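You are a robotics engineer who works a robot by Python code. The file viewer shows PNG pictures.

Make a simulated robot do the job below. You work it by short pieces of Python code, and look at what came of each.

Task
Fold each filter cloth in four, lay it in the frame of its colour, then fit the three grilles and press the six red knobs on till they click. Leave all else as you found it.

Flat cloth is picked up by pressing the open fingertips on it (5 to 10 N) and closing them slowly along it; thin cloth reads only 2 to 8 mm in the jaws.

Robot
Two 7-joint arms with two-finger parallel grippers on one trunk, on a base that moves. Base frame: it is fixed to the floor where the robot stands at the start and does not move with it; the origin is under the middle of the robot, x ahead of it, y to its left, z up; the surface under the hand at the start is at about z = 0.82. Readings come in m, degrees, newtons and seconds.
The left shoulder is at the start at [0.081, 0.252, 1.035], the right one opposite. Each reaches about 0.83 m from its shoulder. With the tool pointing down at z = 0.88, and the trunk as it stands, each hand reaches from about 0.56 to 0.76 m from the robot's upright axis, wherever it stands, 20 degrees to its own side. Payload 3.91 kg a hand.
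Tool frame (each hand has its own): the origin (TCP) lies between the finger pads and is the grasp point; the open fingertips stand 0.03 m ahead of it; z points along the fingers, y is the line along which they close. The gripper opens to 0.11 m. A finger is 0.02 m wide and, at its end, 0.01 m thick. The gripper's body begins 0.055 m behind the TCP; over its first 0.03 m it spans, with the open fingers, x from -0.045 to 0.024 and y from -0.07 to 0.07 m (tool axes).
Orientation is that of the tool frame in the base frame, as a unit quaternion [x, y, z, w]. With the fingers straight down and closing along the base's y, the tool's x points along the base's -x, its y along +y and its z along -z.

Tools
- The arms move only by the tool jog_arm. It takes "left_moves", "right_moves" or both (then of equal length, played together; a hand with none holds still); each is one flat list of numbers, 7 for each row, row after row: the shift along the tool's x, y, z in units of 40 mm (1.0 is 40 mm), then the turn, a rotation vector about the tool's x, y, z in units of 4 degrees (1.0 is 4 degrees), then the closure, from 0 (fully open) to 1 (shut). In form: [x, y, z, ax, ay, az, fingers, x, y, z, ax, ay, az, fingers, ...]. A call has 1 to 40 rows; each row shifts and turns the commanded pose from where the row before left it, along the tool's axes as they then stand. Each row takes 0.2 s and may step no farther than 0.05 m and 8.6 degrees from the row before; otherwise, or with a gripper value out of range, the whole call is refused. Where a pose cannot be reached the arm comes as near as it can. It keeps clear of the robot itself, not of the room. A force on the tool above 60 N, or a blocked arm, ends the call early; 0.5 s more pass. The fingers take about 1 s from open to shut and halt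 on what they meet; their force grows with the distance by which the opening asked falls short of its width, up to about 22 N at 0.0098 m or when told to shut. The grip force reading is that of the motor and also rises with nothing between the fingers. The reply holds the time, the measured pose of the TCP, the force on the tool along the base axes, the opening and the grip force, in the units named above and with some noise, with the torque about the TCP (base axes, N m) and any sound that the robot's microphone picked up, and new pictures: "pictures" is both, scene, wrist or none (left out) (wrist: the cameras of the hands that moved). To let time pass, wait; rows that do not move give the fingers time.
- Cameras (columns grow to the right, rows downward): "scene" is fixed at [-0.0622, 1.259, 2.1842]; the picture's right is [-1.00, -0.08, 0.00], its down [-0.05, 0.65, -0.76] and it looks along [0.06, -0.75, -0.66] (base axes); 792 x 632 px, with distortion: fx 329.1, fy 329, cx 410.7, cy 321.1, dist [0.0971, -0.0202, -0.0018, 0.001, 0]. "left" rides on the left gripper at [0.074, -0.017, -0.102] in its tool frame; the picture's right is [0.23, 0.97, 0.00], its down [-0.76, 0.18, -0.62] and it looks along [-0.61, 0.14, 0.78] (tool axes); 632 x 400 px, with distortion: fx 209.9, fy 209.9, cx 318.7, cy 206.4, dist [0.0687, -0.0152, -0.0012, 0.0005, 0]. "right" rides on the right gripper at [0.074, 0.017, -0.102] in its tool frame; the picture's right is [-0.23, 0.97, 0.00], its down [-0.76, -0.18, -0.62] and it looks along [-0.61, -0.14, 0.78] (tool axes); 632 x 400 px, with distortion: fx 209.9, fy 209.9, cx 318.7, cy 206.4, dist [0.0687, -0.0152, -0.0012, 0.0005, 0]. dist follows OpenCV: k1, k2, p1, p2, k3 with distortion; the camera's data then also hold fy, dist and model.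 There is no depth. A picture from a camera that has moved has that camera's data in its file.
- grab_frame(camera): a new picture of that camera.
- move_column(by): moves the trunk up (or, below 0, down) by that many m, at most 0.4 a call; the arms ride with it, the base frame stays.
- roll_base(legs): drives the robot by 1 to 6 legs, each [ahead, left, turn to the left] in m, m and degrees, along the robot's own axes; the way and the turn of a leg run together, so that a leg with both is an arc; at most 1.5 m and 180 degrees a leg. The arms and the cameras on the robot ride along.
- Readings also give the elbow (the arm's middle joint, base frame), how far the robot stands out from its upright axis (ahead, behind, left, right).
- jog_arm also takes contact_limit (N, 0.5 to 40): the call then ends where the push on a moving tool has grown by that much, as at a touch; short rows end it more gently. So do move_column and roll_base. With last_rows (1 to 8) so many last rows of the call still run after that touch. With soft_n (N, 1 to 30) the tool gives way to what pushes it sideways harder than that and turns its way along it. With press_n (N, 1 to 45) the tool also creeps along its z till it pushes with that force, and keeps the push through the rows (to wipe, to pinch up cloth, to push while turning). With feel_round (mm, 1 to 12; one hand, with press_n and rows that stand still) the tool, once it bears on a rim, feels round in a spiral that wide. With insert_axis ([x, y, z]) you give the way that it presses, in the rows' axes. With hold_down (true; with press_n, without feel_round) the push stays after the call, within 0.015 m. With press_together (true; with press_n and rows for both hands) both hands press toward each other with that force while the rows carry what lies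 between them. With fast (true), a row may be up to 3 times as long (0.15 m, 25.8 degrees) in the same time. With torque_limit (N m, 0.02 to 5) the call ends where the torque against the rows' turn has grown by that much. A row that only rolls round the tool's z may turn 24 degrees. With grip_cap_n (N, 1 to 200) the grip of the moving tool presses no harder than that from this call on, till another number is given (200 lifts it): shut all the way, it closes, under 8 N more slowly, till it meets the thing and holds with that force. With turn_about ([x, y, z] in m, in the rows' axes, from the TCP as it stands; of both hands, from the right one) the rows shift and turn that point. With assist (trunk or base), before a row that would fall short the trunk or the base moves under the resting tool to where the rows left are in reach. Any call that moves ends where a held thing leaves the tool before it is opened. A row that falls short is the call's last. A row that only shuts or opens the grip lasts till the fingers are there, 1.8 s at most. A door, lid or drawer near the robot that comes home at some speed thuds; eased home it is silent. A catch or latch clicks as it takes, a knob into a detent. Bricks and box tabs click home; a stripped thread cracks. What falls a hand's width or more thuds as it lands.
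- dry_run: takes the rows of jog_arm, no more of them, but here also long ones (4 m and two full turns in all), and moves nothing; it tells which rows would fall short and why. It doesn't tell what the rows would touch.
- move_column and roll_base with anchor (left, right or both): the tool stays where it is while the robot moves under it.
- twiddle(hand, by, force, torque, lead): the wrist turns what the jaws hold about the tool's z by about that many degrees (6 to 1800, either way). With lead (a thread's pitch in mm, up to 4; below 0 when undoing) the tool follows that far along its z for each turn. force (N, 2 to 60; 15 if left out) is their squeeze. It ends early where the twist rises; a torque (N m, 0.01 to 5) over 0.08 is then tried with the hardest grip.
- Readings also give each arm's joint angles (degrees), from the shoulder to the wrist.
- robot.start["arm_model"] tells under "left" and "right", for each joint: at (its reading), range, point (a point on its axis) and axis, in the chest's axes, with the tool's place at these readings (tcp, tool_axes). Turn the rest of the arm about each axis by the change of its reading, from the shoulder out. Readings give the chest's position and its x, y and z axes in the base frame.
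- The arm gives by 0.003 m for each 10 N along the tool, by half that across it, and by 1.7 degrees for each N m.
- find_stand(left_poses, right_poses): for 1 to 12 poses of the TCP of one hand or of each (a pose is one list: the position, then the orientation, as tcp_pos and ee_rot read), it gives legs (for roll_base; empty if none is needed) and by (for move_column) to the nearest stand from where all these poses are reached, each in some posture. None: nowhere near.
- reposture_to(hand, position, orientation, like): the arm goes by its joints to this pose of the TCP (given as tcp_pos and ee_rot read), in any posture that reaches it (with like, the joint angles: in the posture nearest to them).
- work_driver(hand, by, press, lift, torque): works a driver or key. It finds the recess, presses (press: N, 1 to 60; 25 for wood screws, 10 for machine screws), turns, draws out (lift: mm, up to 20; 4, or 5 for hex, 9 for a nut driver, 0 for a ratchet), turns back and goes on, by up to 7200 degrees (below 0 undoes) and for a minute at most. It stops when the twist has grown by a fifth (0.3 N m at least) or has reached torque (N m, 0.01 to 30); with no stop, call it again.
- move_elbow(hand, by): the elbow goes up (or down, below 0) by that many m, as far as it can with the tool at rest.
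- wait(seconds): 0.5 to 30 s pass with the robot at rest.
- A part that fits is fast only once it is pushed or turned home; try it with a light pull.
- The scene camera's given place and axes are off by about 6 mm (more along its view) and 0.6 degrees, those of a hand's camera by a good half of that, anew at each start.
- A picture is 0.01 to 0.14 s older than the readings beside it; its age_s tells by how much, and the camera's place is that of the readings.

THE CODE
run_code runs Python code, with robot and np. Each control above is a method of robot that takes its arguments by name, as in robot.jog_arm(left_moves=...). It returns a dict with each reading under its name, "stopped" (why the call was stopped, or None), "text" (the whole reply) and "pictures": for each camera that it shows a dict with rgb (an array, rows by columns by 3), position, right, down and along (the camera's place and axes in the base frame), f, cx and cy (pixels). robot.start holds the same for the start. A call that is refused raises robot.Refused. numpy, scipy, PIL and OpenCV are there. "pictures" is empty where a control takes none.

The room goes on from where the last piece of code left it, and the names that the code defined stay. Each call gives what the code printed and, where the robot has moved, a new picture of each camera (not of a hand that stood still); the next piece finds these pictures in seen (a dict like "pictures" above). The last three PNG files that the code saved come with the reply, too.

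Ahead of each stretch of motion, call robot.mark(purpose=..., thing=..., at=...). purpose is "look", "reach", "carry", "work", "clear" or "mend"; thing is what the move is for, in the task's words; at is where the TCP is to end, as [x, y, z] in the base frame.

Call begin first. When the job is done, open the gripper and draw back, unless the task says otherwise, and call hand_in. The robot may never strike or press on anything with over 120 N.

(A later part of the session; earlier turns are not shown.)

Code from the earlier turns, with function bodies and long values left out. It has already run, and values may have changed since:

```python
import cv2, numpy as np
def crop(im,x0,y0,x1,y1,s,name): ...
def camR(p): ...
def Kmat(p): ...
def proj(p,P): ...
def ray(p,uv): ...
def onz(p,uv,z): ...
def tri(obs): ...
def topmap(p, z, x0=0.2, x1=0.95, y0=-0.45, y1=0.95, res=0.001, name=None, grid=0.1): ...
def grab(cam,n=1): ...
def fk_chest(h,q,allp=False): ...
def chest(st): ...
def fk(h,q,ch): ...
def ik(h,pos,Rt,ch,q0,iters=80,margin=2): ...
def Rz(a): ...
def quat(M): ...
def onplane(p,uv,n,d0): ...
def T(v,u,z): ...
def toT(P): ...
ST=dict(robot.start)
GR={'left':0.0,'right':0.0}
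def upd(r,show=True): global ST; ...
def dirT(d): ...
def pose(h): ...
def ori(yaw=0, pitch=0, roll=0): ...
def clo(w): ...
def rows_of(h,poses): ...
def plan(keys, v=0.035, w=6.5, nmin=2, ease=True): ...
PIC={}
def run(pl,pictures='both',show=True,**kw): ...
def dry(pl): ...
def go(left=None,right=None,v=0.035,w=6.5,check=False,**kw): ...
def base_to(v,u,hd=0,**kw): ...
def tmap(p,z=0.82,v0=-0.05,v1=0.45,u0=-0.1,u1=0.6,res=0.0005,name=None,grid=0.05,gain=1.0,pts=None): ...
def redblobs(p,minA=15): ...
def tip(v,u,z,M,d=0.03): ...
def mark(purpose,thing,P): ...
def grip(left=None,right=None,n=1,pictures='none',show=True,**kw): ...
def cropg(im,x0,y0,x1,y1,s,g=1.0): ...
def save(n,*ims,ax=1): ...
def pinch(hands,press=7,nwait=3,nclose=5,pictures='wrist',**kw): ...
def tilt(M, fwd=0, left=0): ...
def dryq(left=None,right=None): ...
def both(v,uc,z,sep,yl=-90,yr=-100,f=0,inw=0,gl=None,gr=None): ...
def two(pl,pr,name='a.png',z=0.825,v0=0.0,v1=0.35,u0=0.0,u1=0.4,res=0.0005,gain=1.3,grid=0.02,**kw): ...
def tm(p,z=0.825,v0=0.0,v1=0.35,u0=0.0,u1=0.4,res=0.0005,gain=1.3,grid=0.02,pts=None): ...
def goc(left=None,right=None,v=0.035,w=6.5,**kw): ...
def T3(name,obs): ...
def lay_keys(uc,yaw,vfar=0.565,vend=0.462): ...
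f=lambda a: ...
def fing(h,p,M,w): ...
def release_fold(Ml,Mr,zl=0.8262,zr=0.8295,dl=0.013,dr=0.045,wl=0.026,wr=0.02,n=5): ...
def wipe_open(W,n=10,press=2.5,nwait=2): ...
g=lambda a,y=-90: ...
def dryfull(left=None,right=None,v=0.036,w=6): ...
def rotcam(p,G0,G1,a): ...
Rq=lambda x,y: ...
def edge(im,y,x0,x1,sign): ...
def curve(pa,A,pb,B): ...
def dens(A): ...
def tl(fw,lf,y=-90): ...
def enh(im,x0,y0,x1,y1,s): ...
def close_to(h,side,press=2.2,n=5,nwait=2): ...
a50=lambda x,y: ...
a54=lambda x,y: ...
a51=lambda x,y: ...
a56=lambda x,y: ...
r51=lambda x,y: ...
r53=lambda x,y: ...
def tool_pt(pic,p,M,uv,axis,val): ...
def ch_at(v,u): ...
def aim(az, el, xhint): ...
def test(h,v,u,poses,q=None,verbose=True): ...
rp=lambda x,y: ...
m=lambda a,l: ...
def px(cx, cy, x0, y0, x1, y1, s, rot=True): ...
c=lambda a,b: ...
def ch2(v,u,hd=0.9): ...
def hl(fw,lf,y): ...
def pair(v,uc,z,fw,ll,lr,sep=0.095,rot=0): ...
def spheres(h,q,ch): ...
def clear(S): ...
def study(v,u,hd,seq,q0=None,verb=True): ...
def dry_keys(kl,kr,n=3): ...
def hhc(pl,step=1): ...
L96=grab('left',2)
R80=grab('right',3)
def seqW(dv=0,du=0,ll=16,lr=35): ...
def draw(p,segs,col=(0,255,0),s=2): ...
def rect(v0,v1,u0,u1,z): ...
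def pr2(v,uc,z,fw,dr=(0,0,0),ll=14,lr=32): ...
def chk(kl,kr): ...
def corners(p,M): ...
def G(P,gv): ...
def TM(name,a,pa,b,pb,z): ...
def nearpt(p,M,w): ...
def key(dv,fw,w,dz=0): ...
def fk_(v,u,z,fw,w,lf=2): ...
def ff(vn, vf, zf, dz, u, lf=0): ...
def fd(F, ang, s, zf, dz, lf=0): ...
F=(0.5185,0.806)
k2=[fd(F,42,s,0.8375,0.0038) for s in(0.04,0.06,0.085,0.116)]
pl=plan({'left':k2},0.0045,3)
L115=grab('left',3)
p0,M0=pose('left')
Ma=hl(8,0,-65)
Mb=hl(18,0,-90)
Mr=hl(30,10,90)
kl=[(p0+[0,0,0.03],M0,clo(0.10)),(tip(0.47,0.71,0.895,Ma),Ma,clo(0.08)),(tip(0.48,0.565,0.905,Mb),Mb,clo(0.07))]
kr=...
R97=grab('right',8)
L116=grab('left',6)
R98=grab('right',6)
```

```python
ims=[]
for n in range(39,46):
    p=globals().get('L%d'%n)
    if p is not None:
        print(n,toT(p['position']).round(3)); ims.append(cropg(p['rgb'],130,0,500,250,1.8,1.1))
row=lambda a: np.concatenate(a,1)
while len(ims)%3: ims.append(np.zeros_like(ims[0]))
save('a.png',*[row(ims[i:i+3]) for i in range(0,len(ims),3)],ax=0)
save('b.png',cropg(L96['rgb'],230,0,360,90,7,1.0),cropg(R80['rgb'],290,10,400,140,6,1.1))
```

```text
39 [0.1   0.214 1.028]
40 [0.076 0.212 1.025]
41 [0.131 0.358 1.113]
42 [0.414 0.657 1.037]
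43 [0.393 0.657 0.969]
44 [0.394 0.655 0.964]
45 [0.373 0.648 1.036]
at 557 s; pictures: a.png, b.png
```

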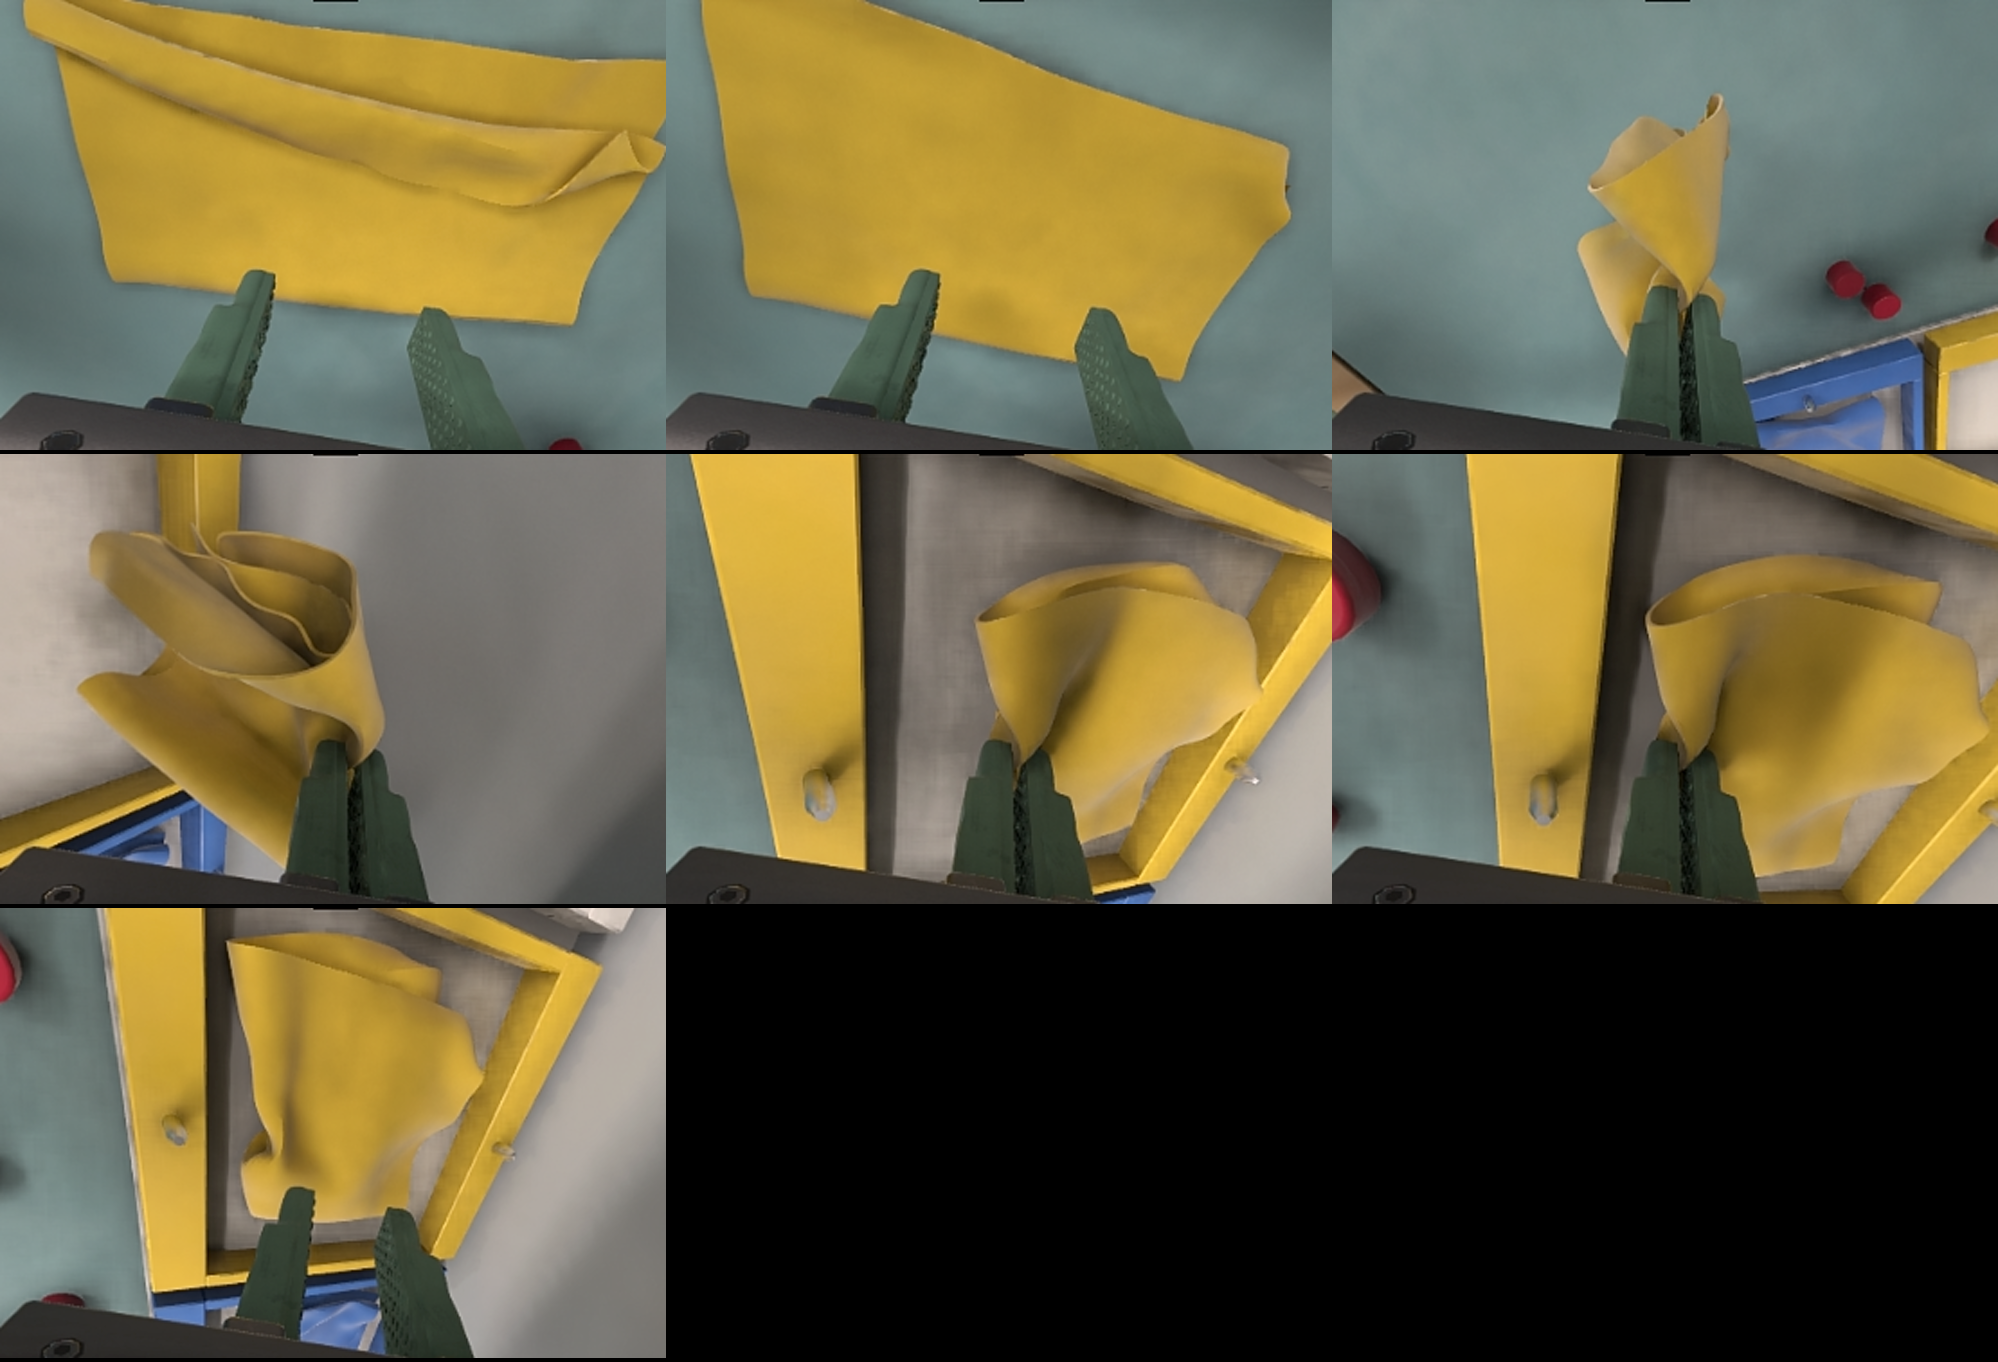

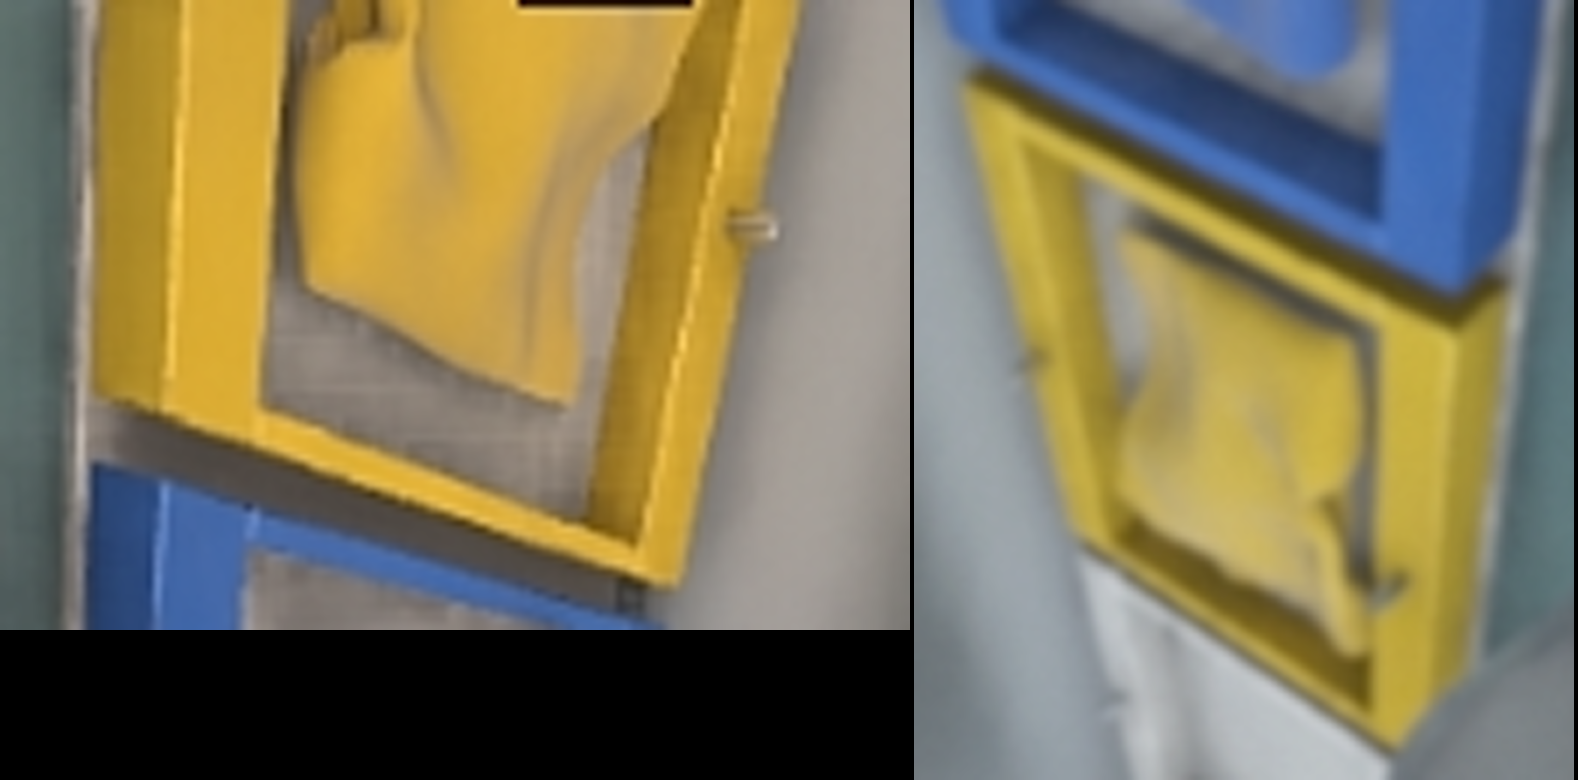

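```python
M=hl(2,0,-90); P=tip(0.462,0.592,0.839,M)
Mr1=hl(22,10,-240); Mr2=hl(14,8,-205)
kl=[(tip(0.464,0.59,0.875,hl(6,0,-90)),hl(6,0,-90),clo(0.043)),(P,M,clo(0.041))]
kr=[(tip(0.36,0.36,0.945,Mr1),Mr1,clo(0.05)),(tip(0.27,0.33,0.96,Mr2),Mr2,clo(0.028))]
print(chk(kl,kr),dryfull(left=kl,right=kr))
mark('mend','yellow filter cloth, take it out to refold',P)
r=goc(left=kl,right=kr,v=0.024,w=6,pictures='none',show=False)
rows=[0,0,0,0,0,0,GR['left']]*2+[x for w in(0.033,0.025,0.017) for x in[0,0,0,0,0,0,clo(w)]]+[0,0,0,0,0,0,1.0]*2
r=robot.jog_arm(left_moves=[float(x) for x in rows],press_n=6,pictures='wrist'); GR['left']=1.0; PIC.update(r['pictures']); upd(r)
save('a.png',np.rot90(cropg(PIC['left']['rgb'],200,20,500,250,3.5,1.1),2))
```

```text
((0.043, 'shelf1'), (0.041, 'rack12'), 0.111) (13, 'every row is in reach')
t 566.6 stopped: None
  left vuz [0.4603 0.5923 0.8688] zdir [ 0.04  0.   -1.  ] F [0.1, 0.5, 5.9] open 0.0061 gf 9.5 q [123   4 -83  62  84 -94 -33]
  right vuz [0.2619 0.3271 0.9898] zdir [ 0.24  0.14 -0.96] F [0.3, 0.3, 0.1] open 0.0286 gf 0.0 q [119  64 -55 132 -81 102  94]
  | left joints allow a turn about the tool's z of: [130.0, -210.0]
at 567 s; pictures: scene, right, left, a.png
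```

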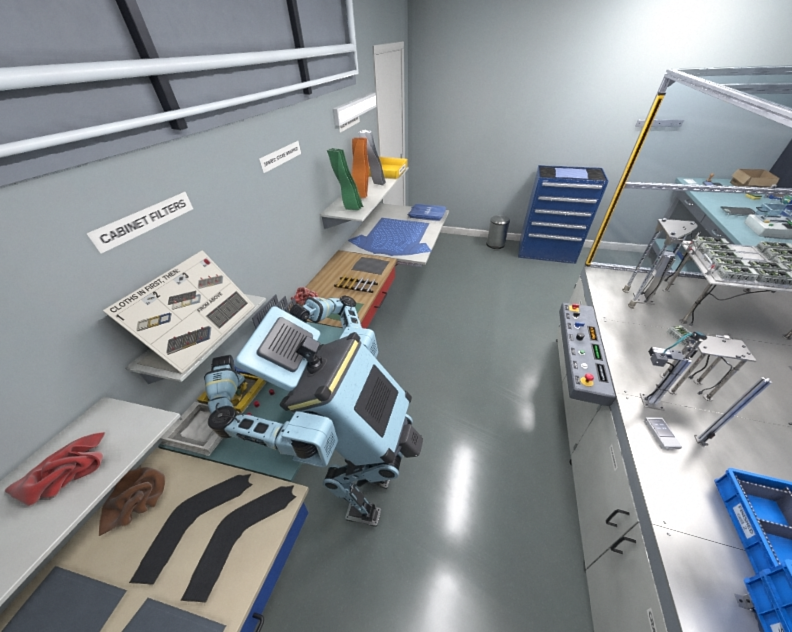

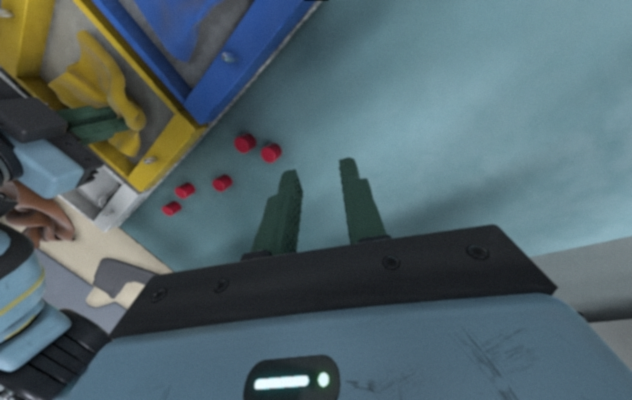

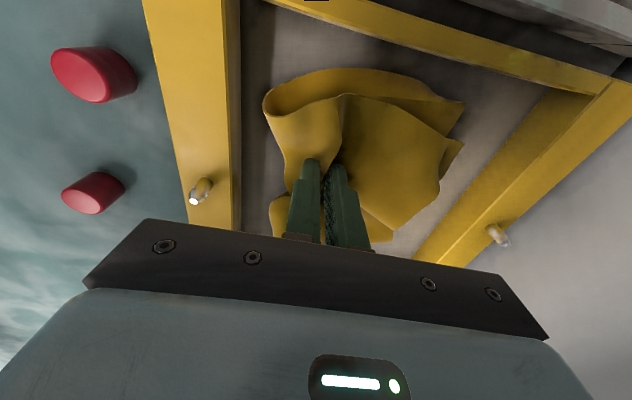

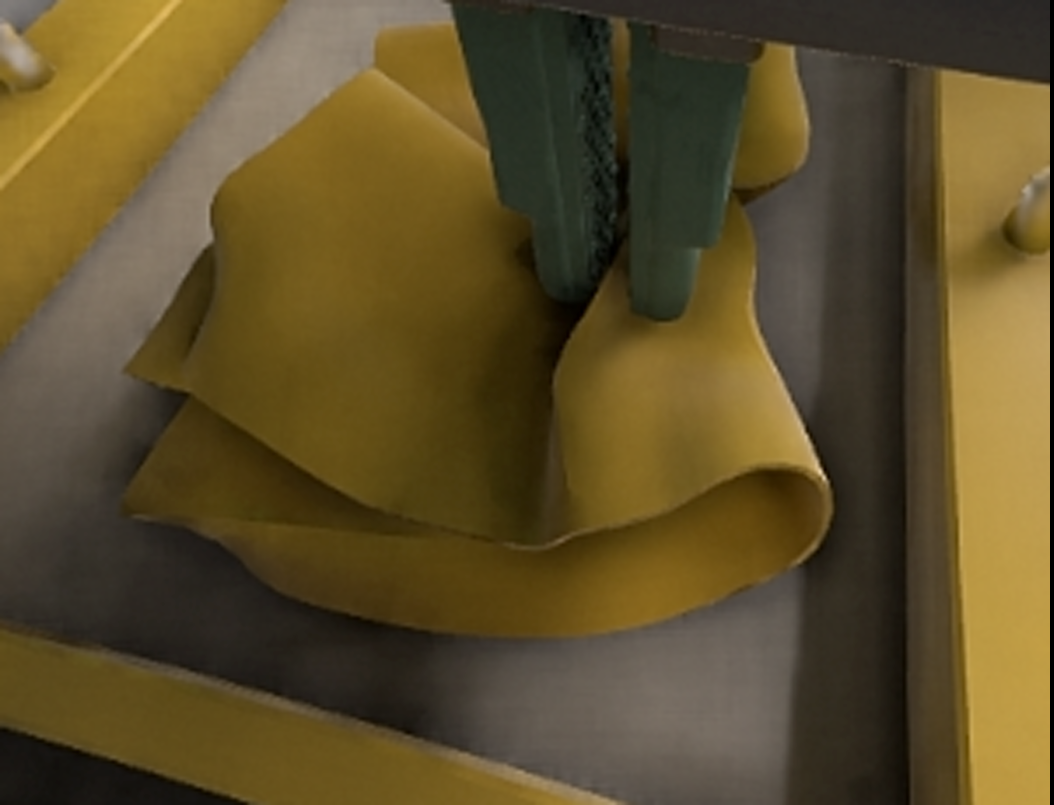

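```python
Lx=grab('left',3); Sx=grab('scene',4)
save('a.png',np.rot90(cropg(Lx['rgb'],150,0,520,280,3,1.1),2))
save('b.png',cropg(Sx['rgb'],150,150,550,480,3,1.1))
print(ST['robot x, y, heading'],[k for k in ST])
```

```text
[0.2522, 0.3927, -9.5] ['stopped', 'text', 't', 'left_tcp_pos', 'left_ee_rot', 'left_force', 'left_ft_torque', 'left_opening', 'left_grasp_force', 'left_joint angles', 'left_elbow', 'right_tcp_pos', 'right_ee_rot', 'right_force', 'right_ft_torque', 'right_opening', 'right_grasp_force', 'right_joint angles', 'right_elbow', 'trunk travel left (down, up)', 'robot x, y, heading', 'stands out', 'chest position', 'chest axes', 'pictures', 'arm_model', "left joints allow a turn about the tool's z of", 'left_mean force', 'right_mean force', "right joints allow a turn about the tool's z of", 'stopped in row 4 (left hand)', 'left hand out of reach, approached as far as the arm can']
at 567 s; pictures: a.png, b.png
```

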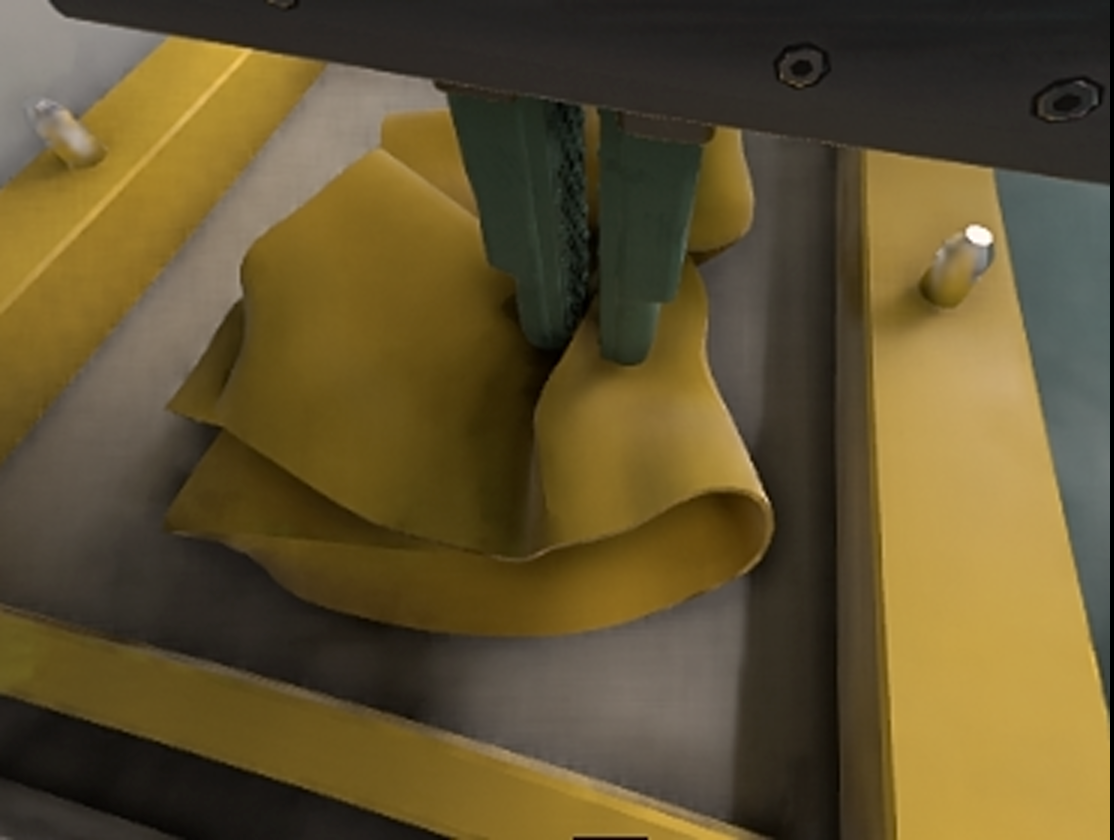

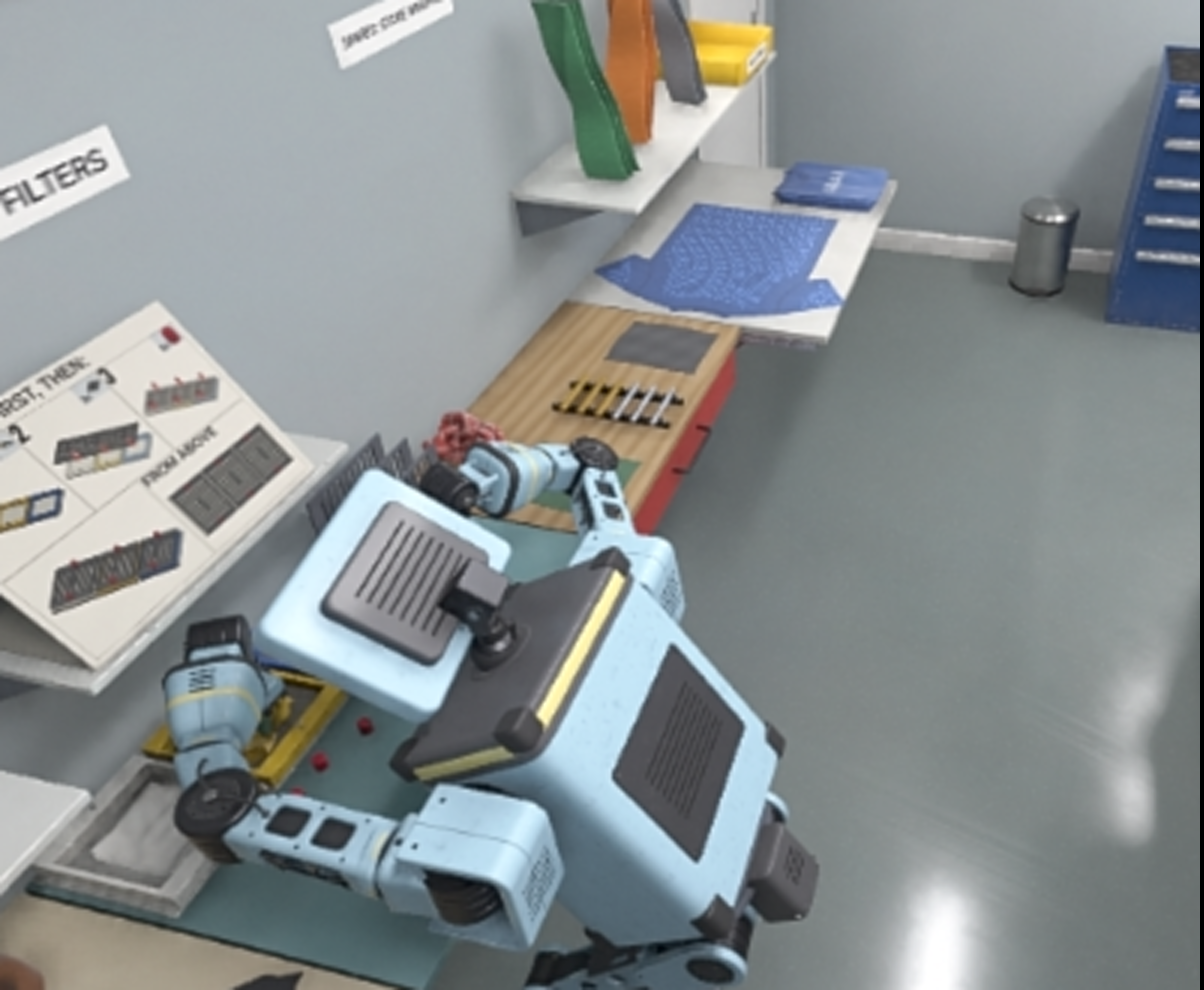

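```python
p0,M0=pose('left')
A=[hl(2,0,-90),hl(12,0,-88),hl(34,0,-80),hl(44,0,-70)]
kl=[(p0+[0,0,0.005],M0),(tip(0.468,0.592,0.89,A[1]),A[1]),(tip(0.455,0.59,0.975,A[2]),A[2]),(tip(0.405,0.58,1.055,A[3]),A[3])]
print(chk(kl,[(None,)]*4),dryfull(left=kl,v=0.024))
mark('mend','yellow filter cloth, take it out to refold',kl[-1][0])
r=goc(left=kl,v=[0.004,0.018,0.026,0.028],w=6)
L117=grab('left',3); S10=grab('scene',4)
save('a.png',np.rot90(cropg(L117['rgb'],120,0,560,280,2.5,1.0),2))
save('b.png',cropg(S10['rgb'],170,330,330,470,6,1.1))
```

```text
((0.016, 'shelf0'), (0.098, 'shelf12'), 0.148) (12, 'every row is in reach')
t 569.8 stopped: None
  left vuz [0.385  0.5801 1.0733] zdir [ 0.69 -0.01 -0.72] F [0.3, -0.2, -1.0] open 0.0041 gf 22.1 q [ 141   12  -77  102   66 -100   14]
  right vuz [0.2625 0.327  0.9896] zdir [ 0.24  0.14 -0.96] F [0.3, 0.2, 0.1] open 0.0286 gf 0.1 q [120  63 -54 132 -80 102  95]
  | left joints allow a turn about the tool's z of: [190.0, -160.0]
at 570 s; pictures: scene, left, a.png, b.png
```

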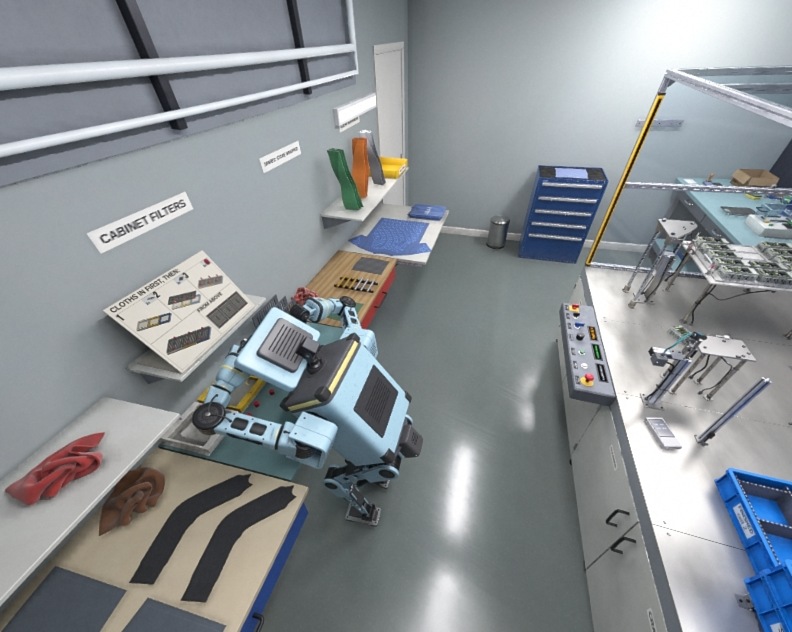

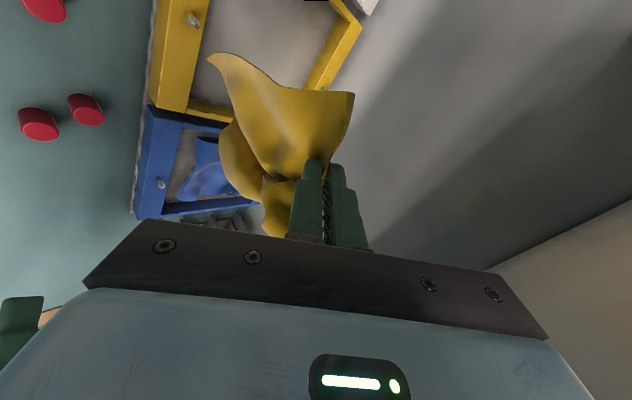

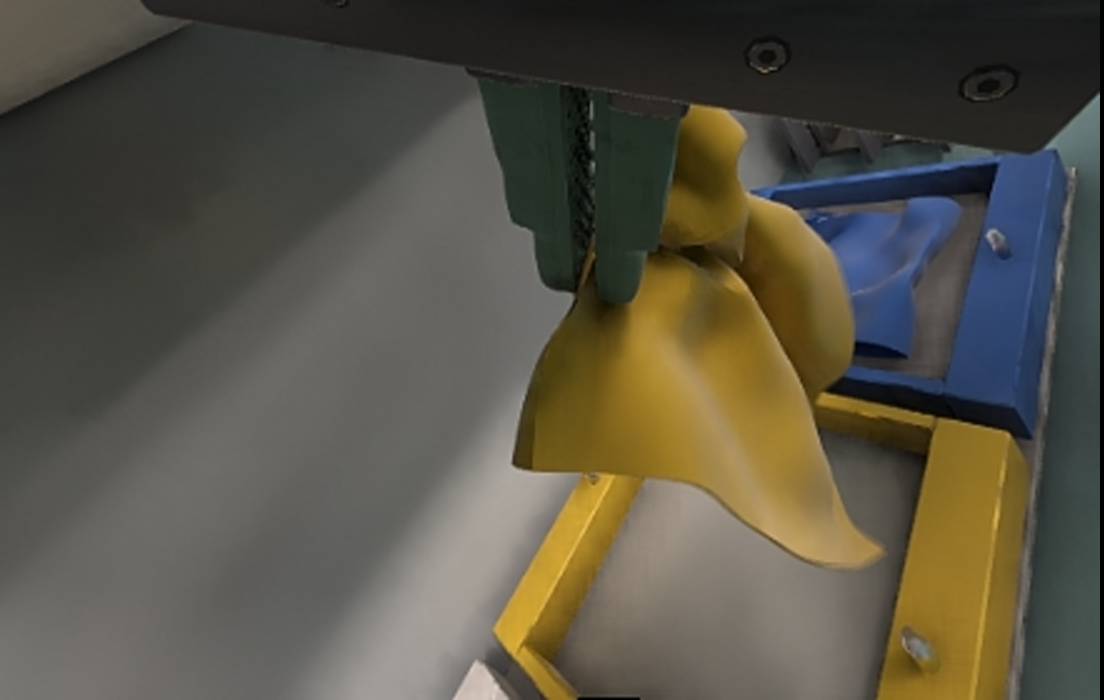

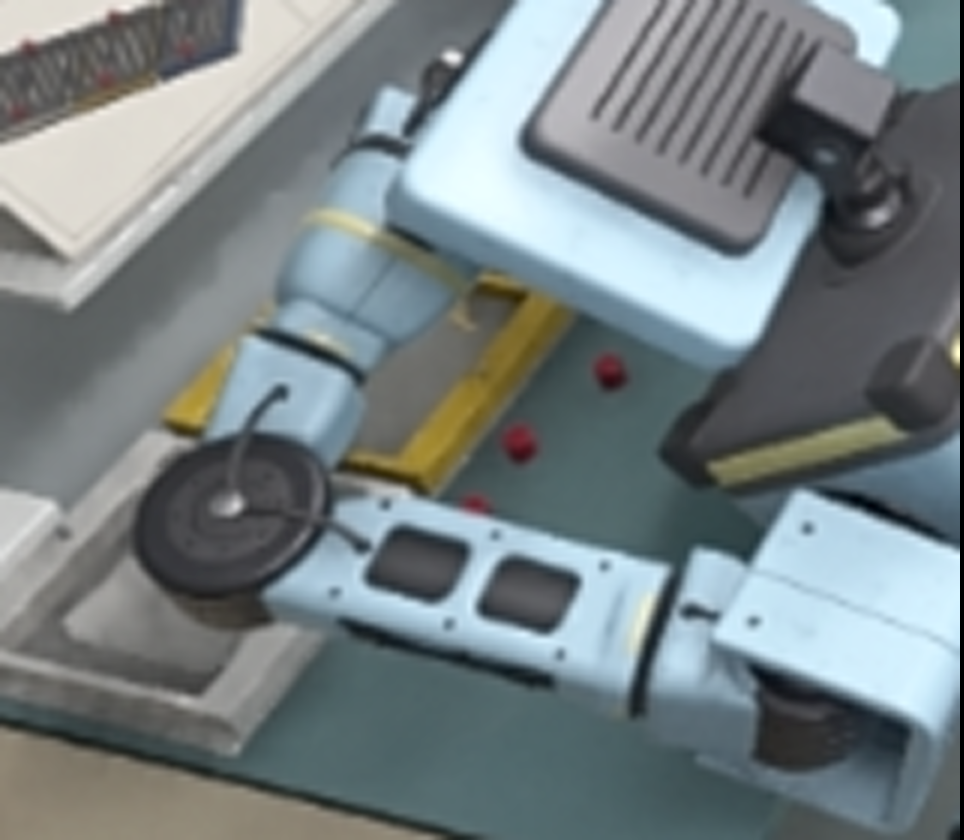

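```python
R99=grab('right',5); L117=grab('left',3)
save('a.png',cropg(R99['rgb'],0,0,632,400,2,1.1))
save('b.png',np.rot90(cropg(L117['rgb'],150,20,400,260,4,1.0),2))
print(proj(R99,T(0.405,0.58,1.055)),proj(R99,T(0.405,0.58,0.9)))
```

```text
[-100.2145  235.516 ] [118.8436 160.5936]
at 570 s; pictures: a.png, b.png
```

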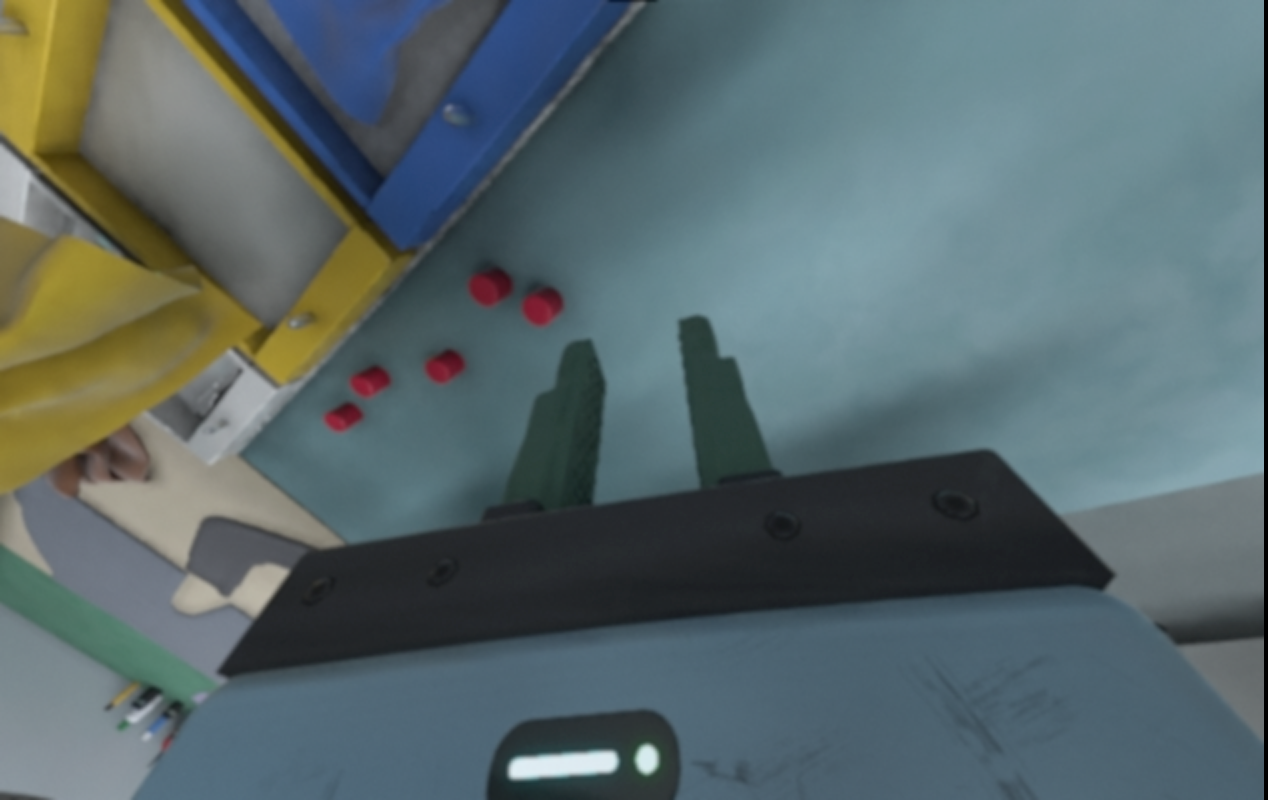

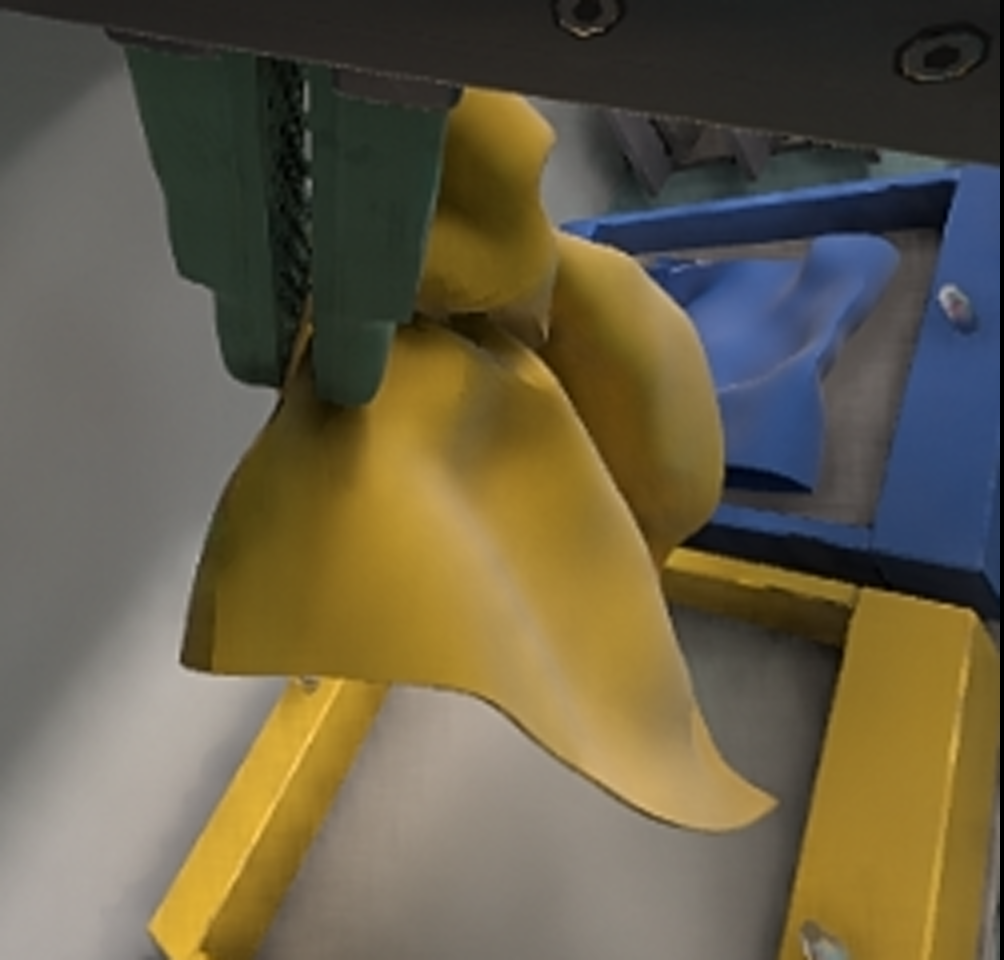

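```python
mark('mend','yellow filter cloth, lay it on the bench to refold',tip(0.27,0.21,0.842,ori(0)))
r=base_to(-0.297,0.2355,hd=0.9)
m1=tilt(ori(-45),24,0); m2=tilt(ori(-12),8,0); m3=ori(0)
P=tip(0.27,0.21,0.842,m3)
kl=[(tip(0.17,0.235,1.035,m1),m1),(tip(0.12,0.22,0.99,m2),m2),(tip(0.15,0.21,0.925,m3),m3),(tip(0.215,0.21,0.868,m3),m3),(P,m3)]
print(chk(kl,[(None,)]*5),dryfull(left=kl,v=0.028))
L118=grab('left',3); R100=grab('right',4)
save('a.png',cropg(R100['rgb'],0,0,632,400,2,1.1))
save('b.png',np.rot90(cropg(L118['rgb'],150,20,400,260,4,1.0),2))
```

```text
t 574.2 stopped: None
  left vuz [0.2358 0.2378 1.0734] zdir [ 0.69 -0.01 -0.72] F [-0.2, -0.2, -0.7] open 0.0041 gf 21.6 q [ 141   12  -77  102   66 -100   13]
  right vuz [ 0.1095 -0.0141  0.9895] zdir [ 0.24  0.14 -0.96] F [0.2, 0.1, 0.0] open 0.0286 gf 0.0 q [120  63 -54 132 -80 102  94]
base [-0.3017  0.2372  0.    ] 0.6999999999999993
((0.087, 'bench10'), (0.156, 'bench6'), 0.098) (21, 'every row is in reach')
at 575 s; pictures: scene, right, left, a.png, b.png
```

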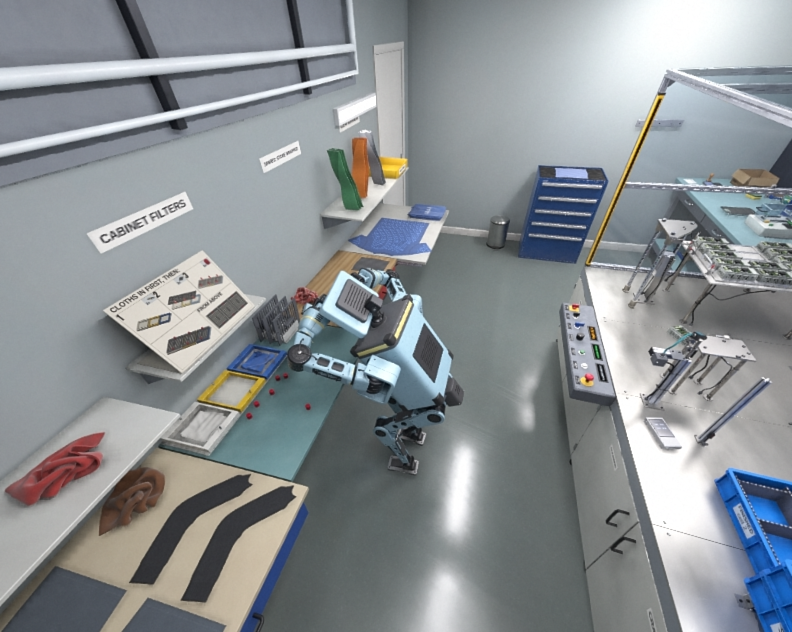

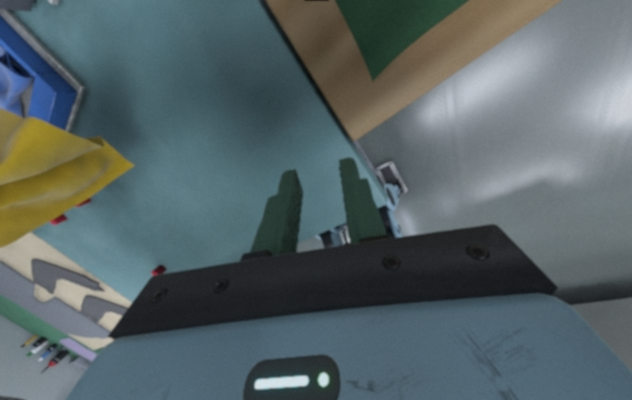

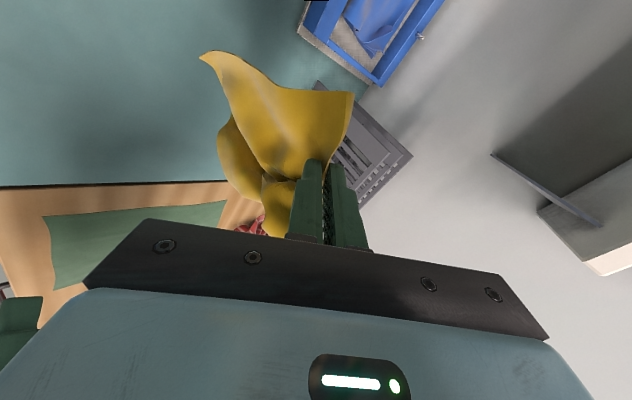

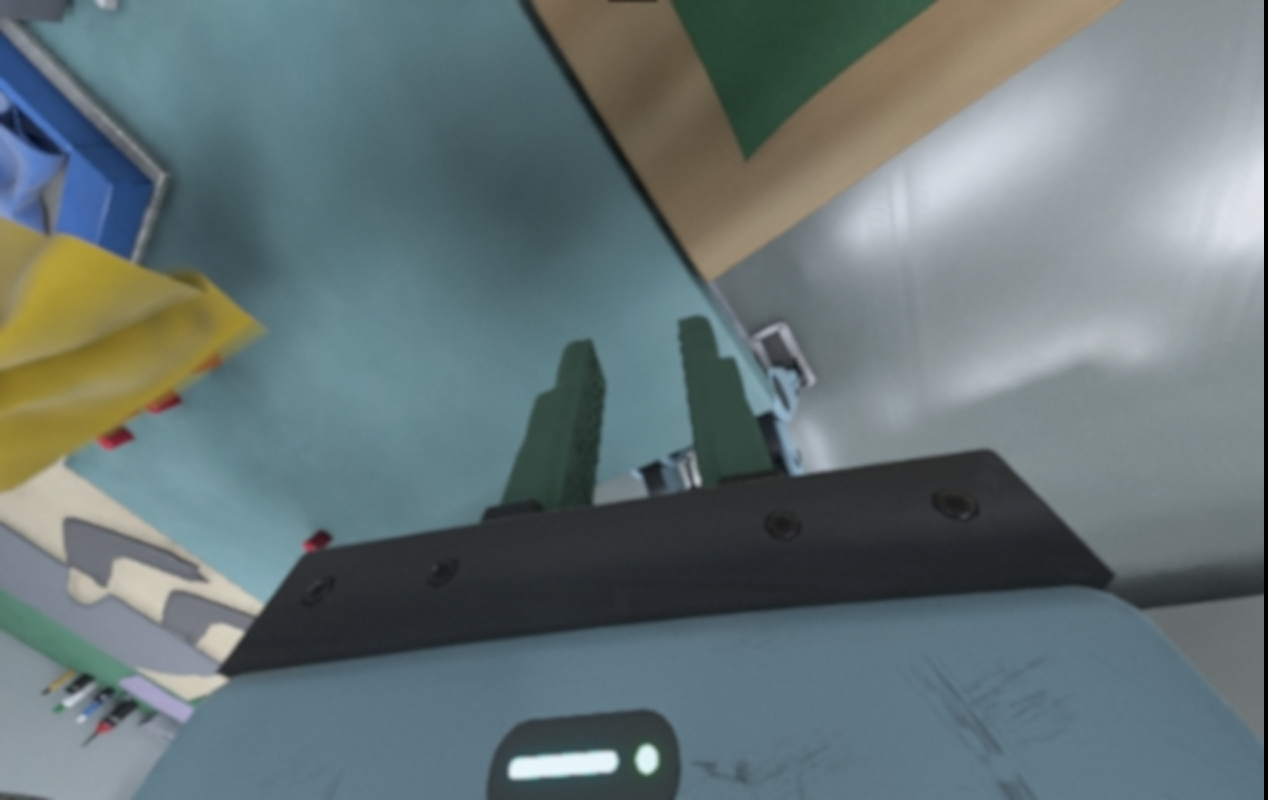

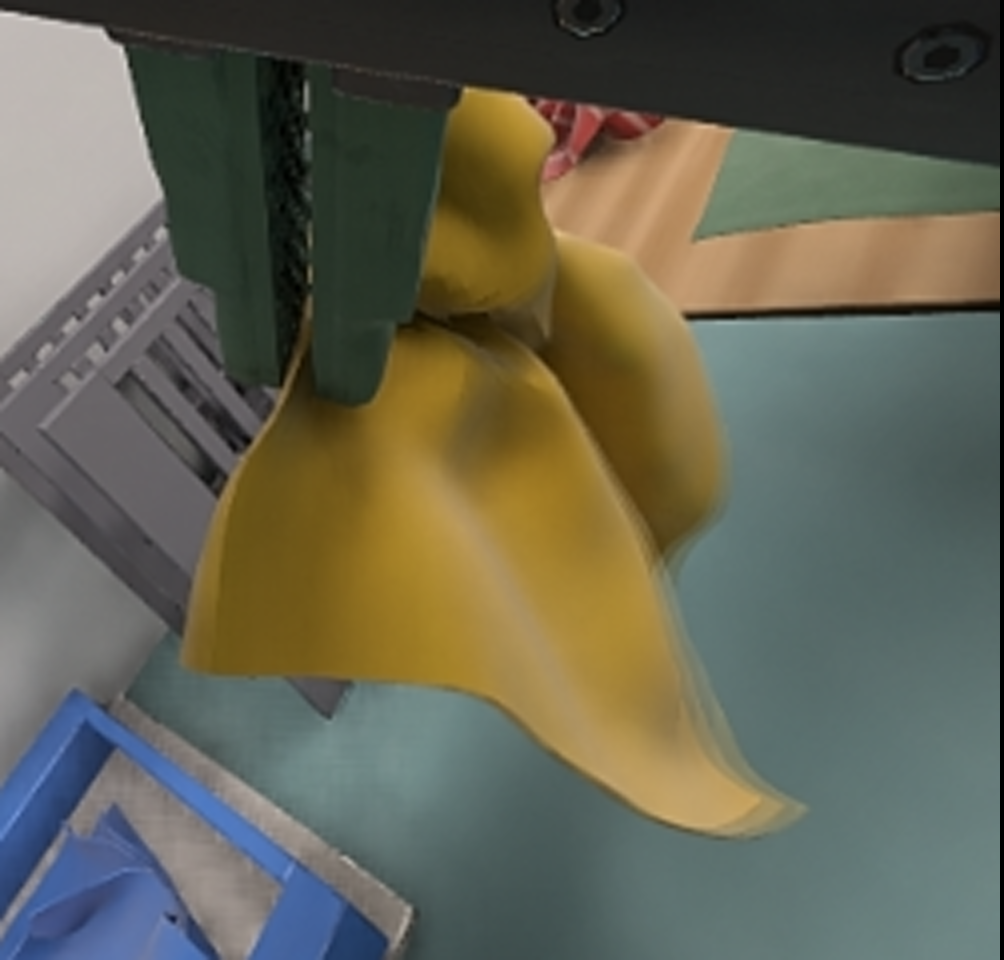

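```python
X=T3('low corner',[(L118,px(795,808,150,20,400,260,4)),(R100,(132.5,164.5))])
print(X-pose('left')[0]-0.03*pose('left')[1][:,2])
Mr=hl(6,8,-170)
kr=[(None,),(None,),(tip(0.135,0.01,0.945,hl(10,8,-190)),hl(10,8,-190)),(tip(0.14,0.03,0.93,hl(8,10,-178)),hl(8,10,-178)),(tip(0.145,0.05,0.915,hl(6,12,-165)),hl(6,12,-165))]
print(chk(kl,kr),dryfull(left=kl,right=kr,v=0.028))
```

```text
low corner [0.2416 0.2294 0.8957] [[np.float64(1.5), np.float64(0.9)], [np.float64(1.1), np.float64(0.6)]]
[-0.0162 -0.0051 -0.156 ]
((0.087, 'bench10'), (0.123, 'bench6'), 0.081) (21, 'every row is in reach')
at 576 s; pictures: scene
```

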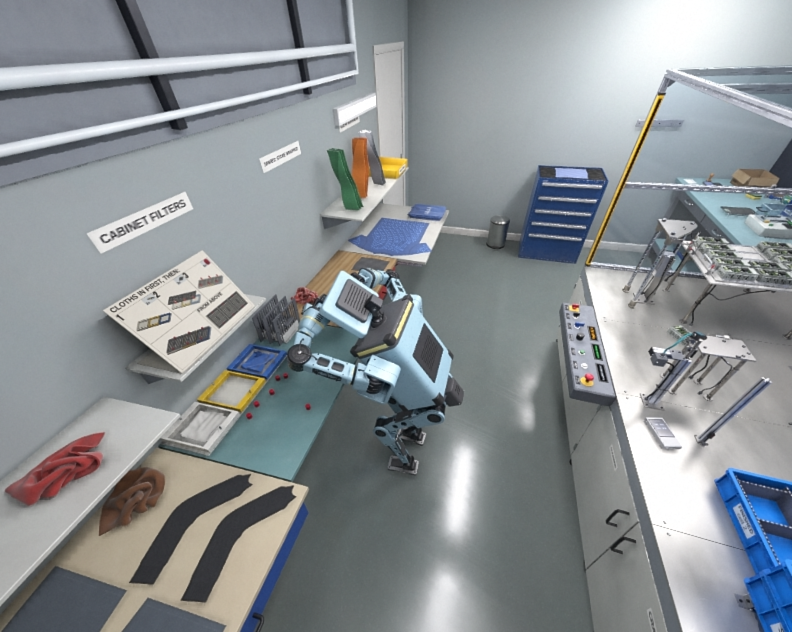

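```python
kl=[(tip(0.17,0.235,1.03,m1),m1),(tip(0.12,0.22,0.982,m2),m2),(tip(0.15,0.21,0.922,m3),m3),(tip(0.215,0.21,0.868,m3),m3),(P,m3)]
mark('mend','yellow filter cloth, lay it on the bench to refold',P)
r=goc(left=kl,right=kr,v=0.028,w=6)
L119=grab('left',4); R101=grab('right',4)
save('a.png',np.rot90(cropg(L119['rgb'],180,0,480,240,4,1.0),2))
two(L119,R101,name='b.png',v0=0.03,v1=0.35,u0=0.05,u1=0.37,gain=1.0)
```

```text
t 581.1 stopped: None
  left vuz [0.2697 0.2106 0.8723] zdir [ 0. -0. -1.] F [-0.2, -0.3, 0.0] open 0.0037 gf 21.8 q [128   2 -91  67  94 -91  65]
  right vuz [0.1417 0.0439 0.9443] zdir [ 0.1   0.21 -0.97] F [0.1, 0.0, 0.1] open 0.0286 gf 0.1 q [113  52 -58 124 -84 100  56]
  | left joints allow a turn about the tool's z of: [230.0, -110.0]
  | right joints allow a turn about the tool's z of: [110.0, -220.0]
at 581 s; pictures: scene, right, left, a.png, b.png
```

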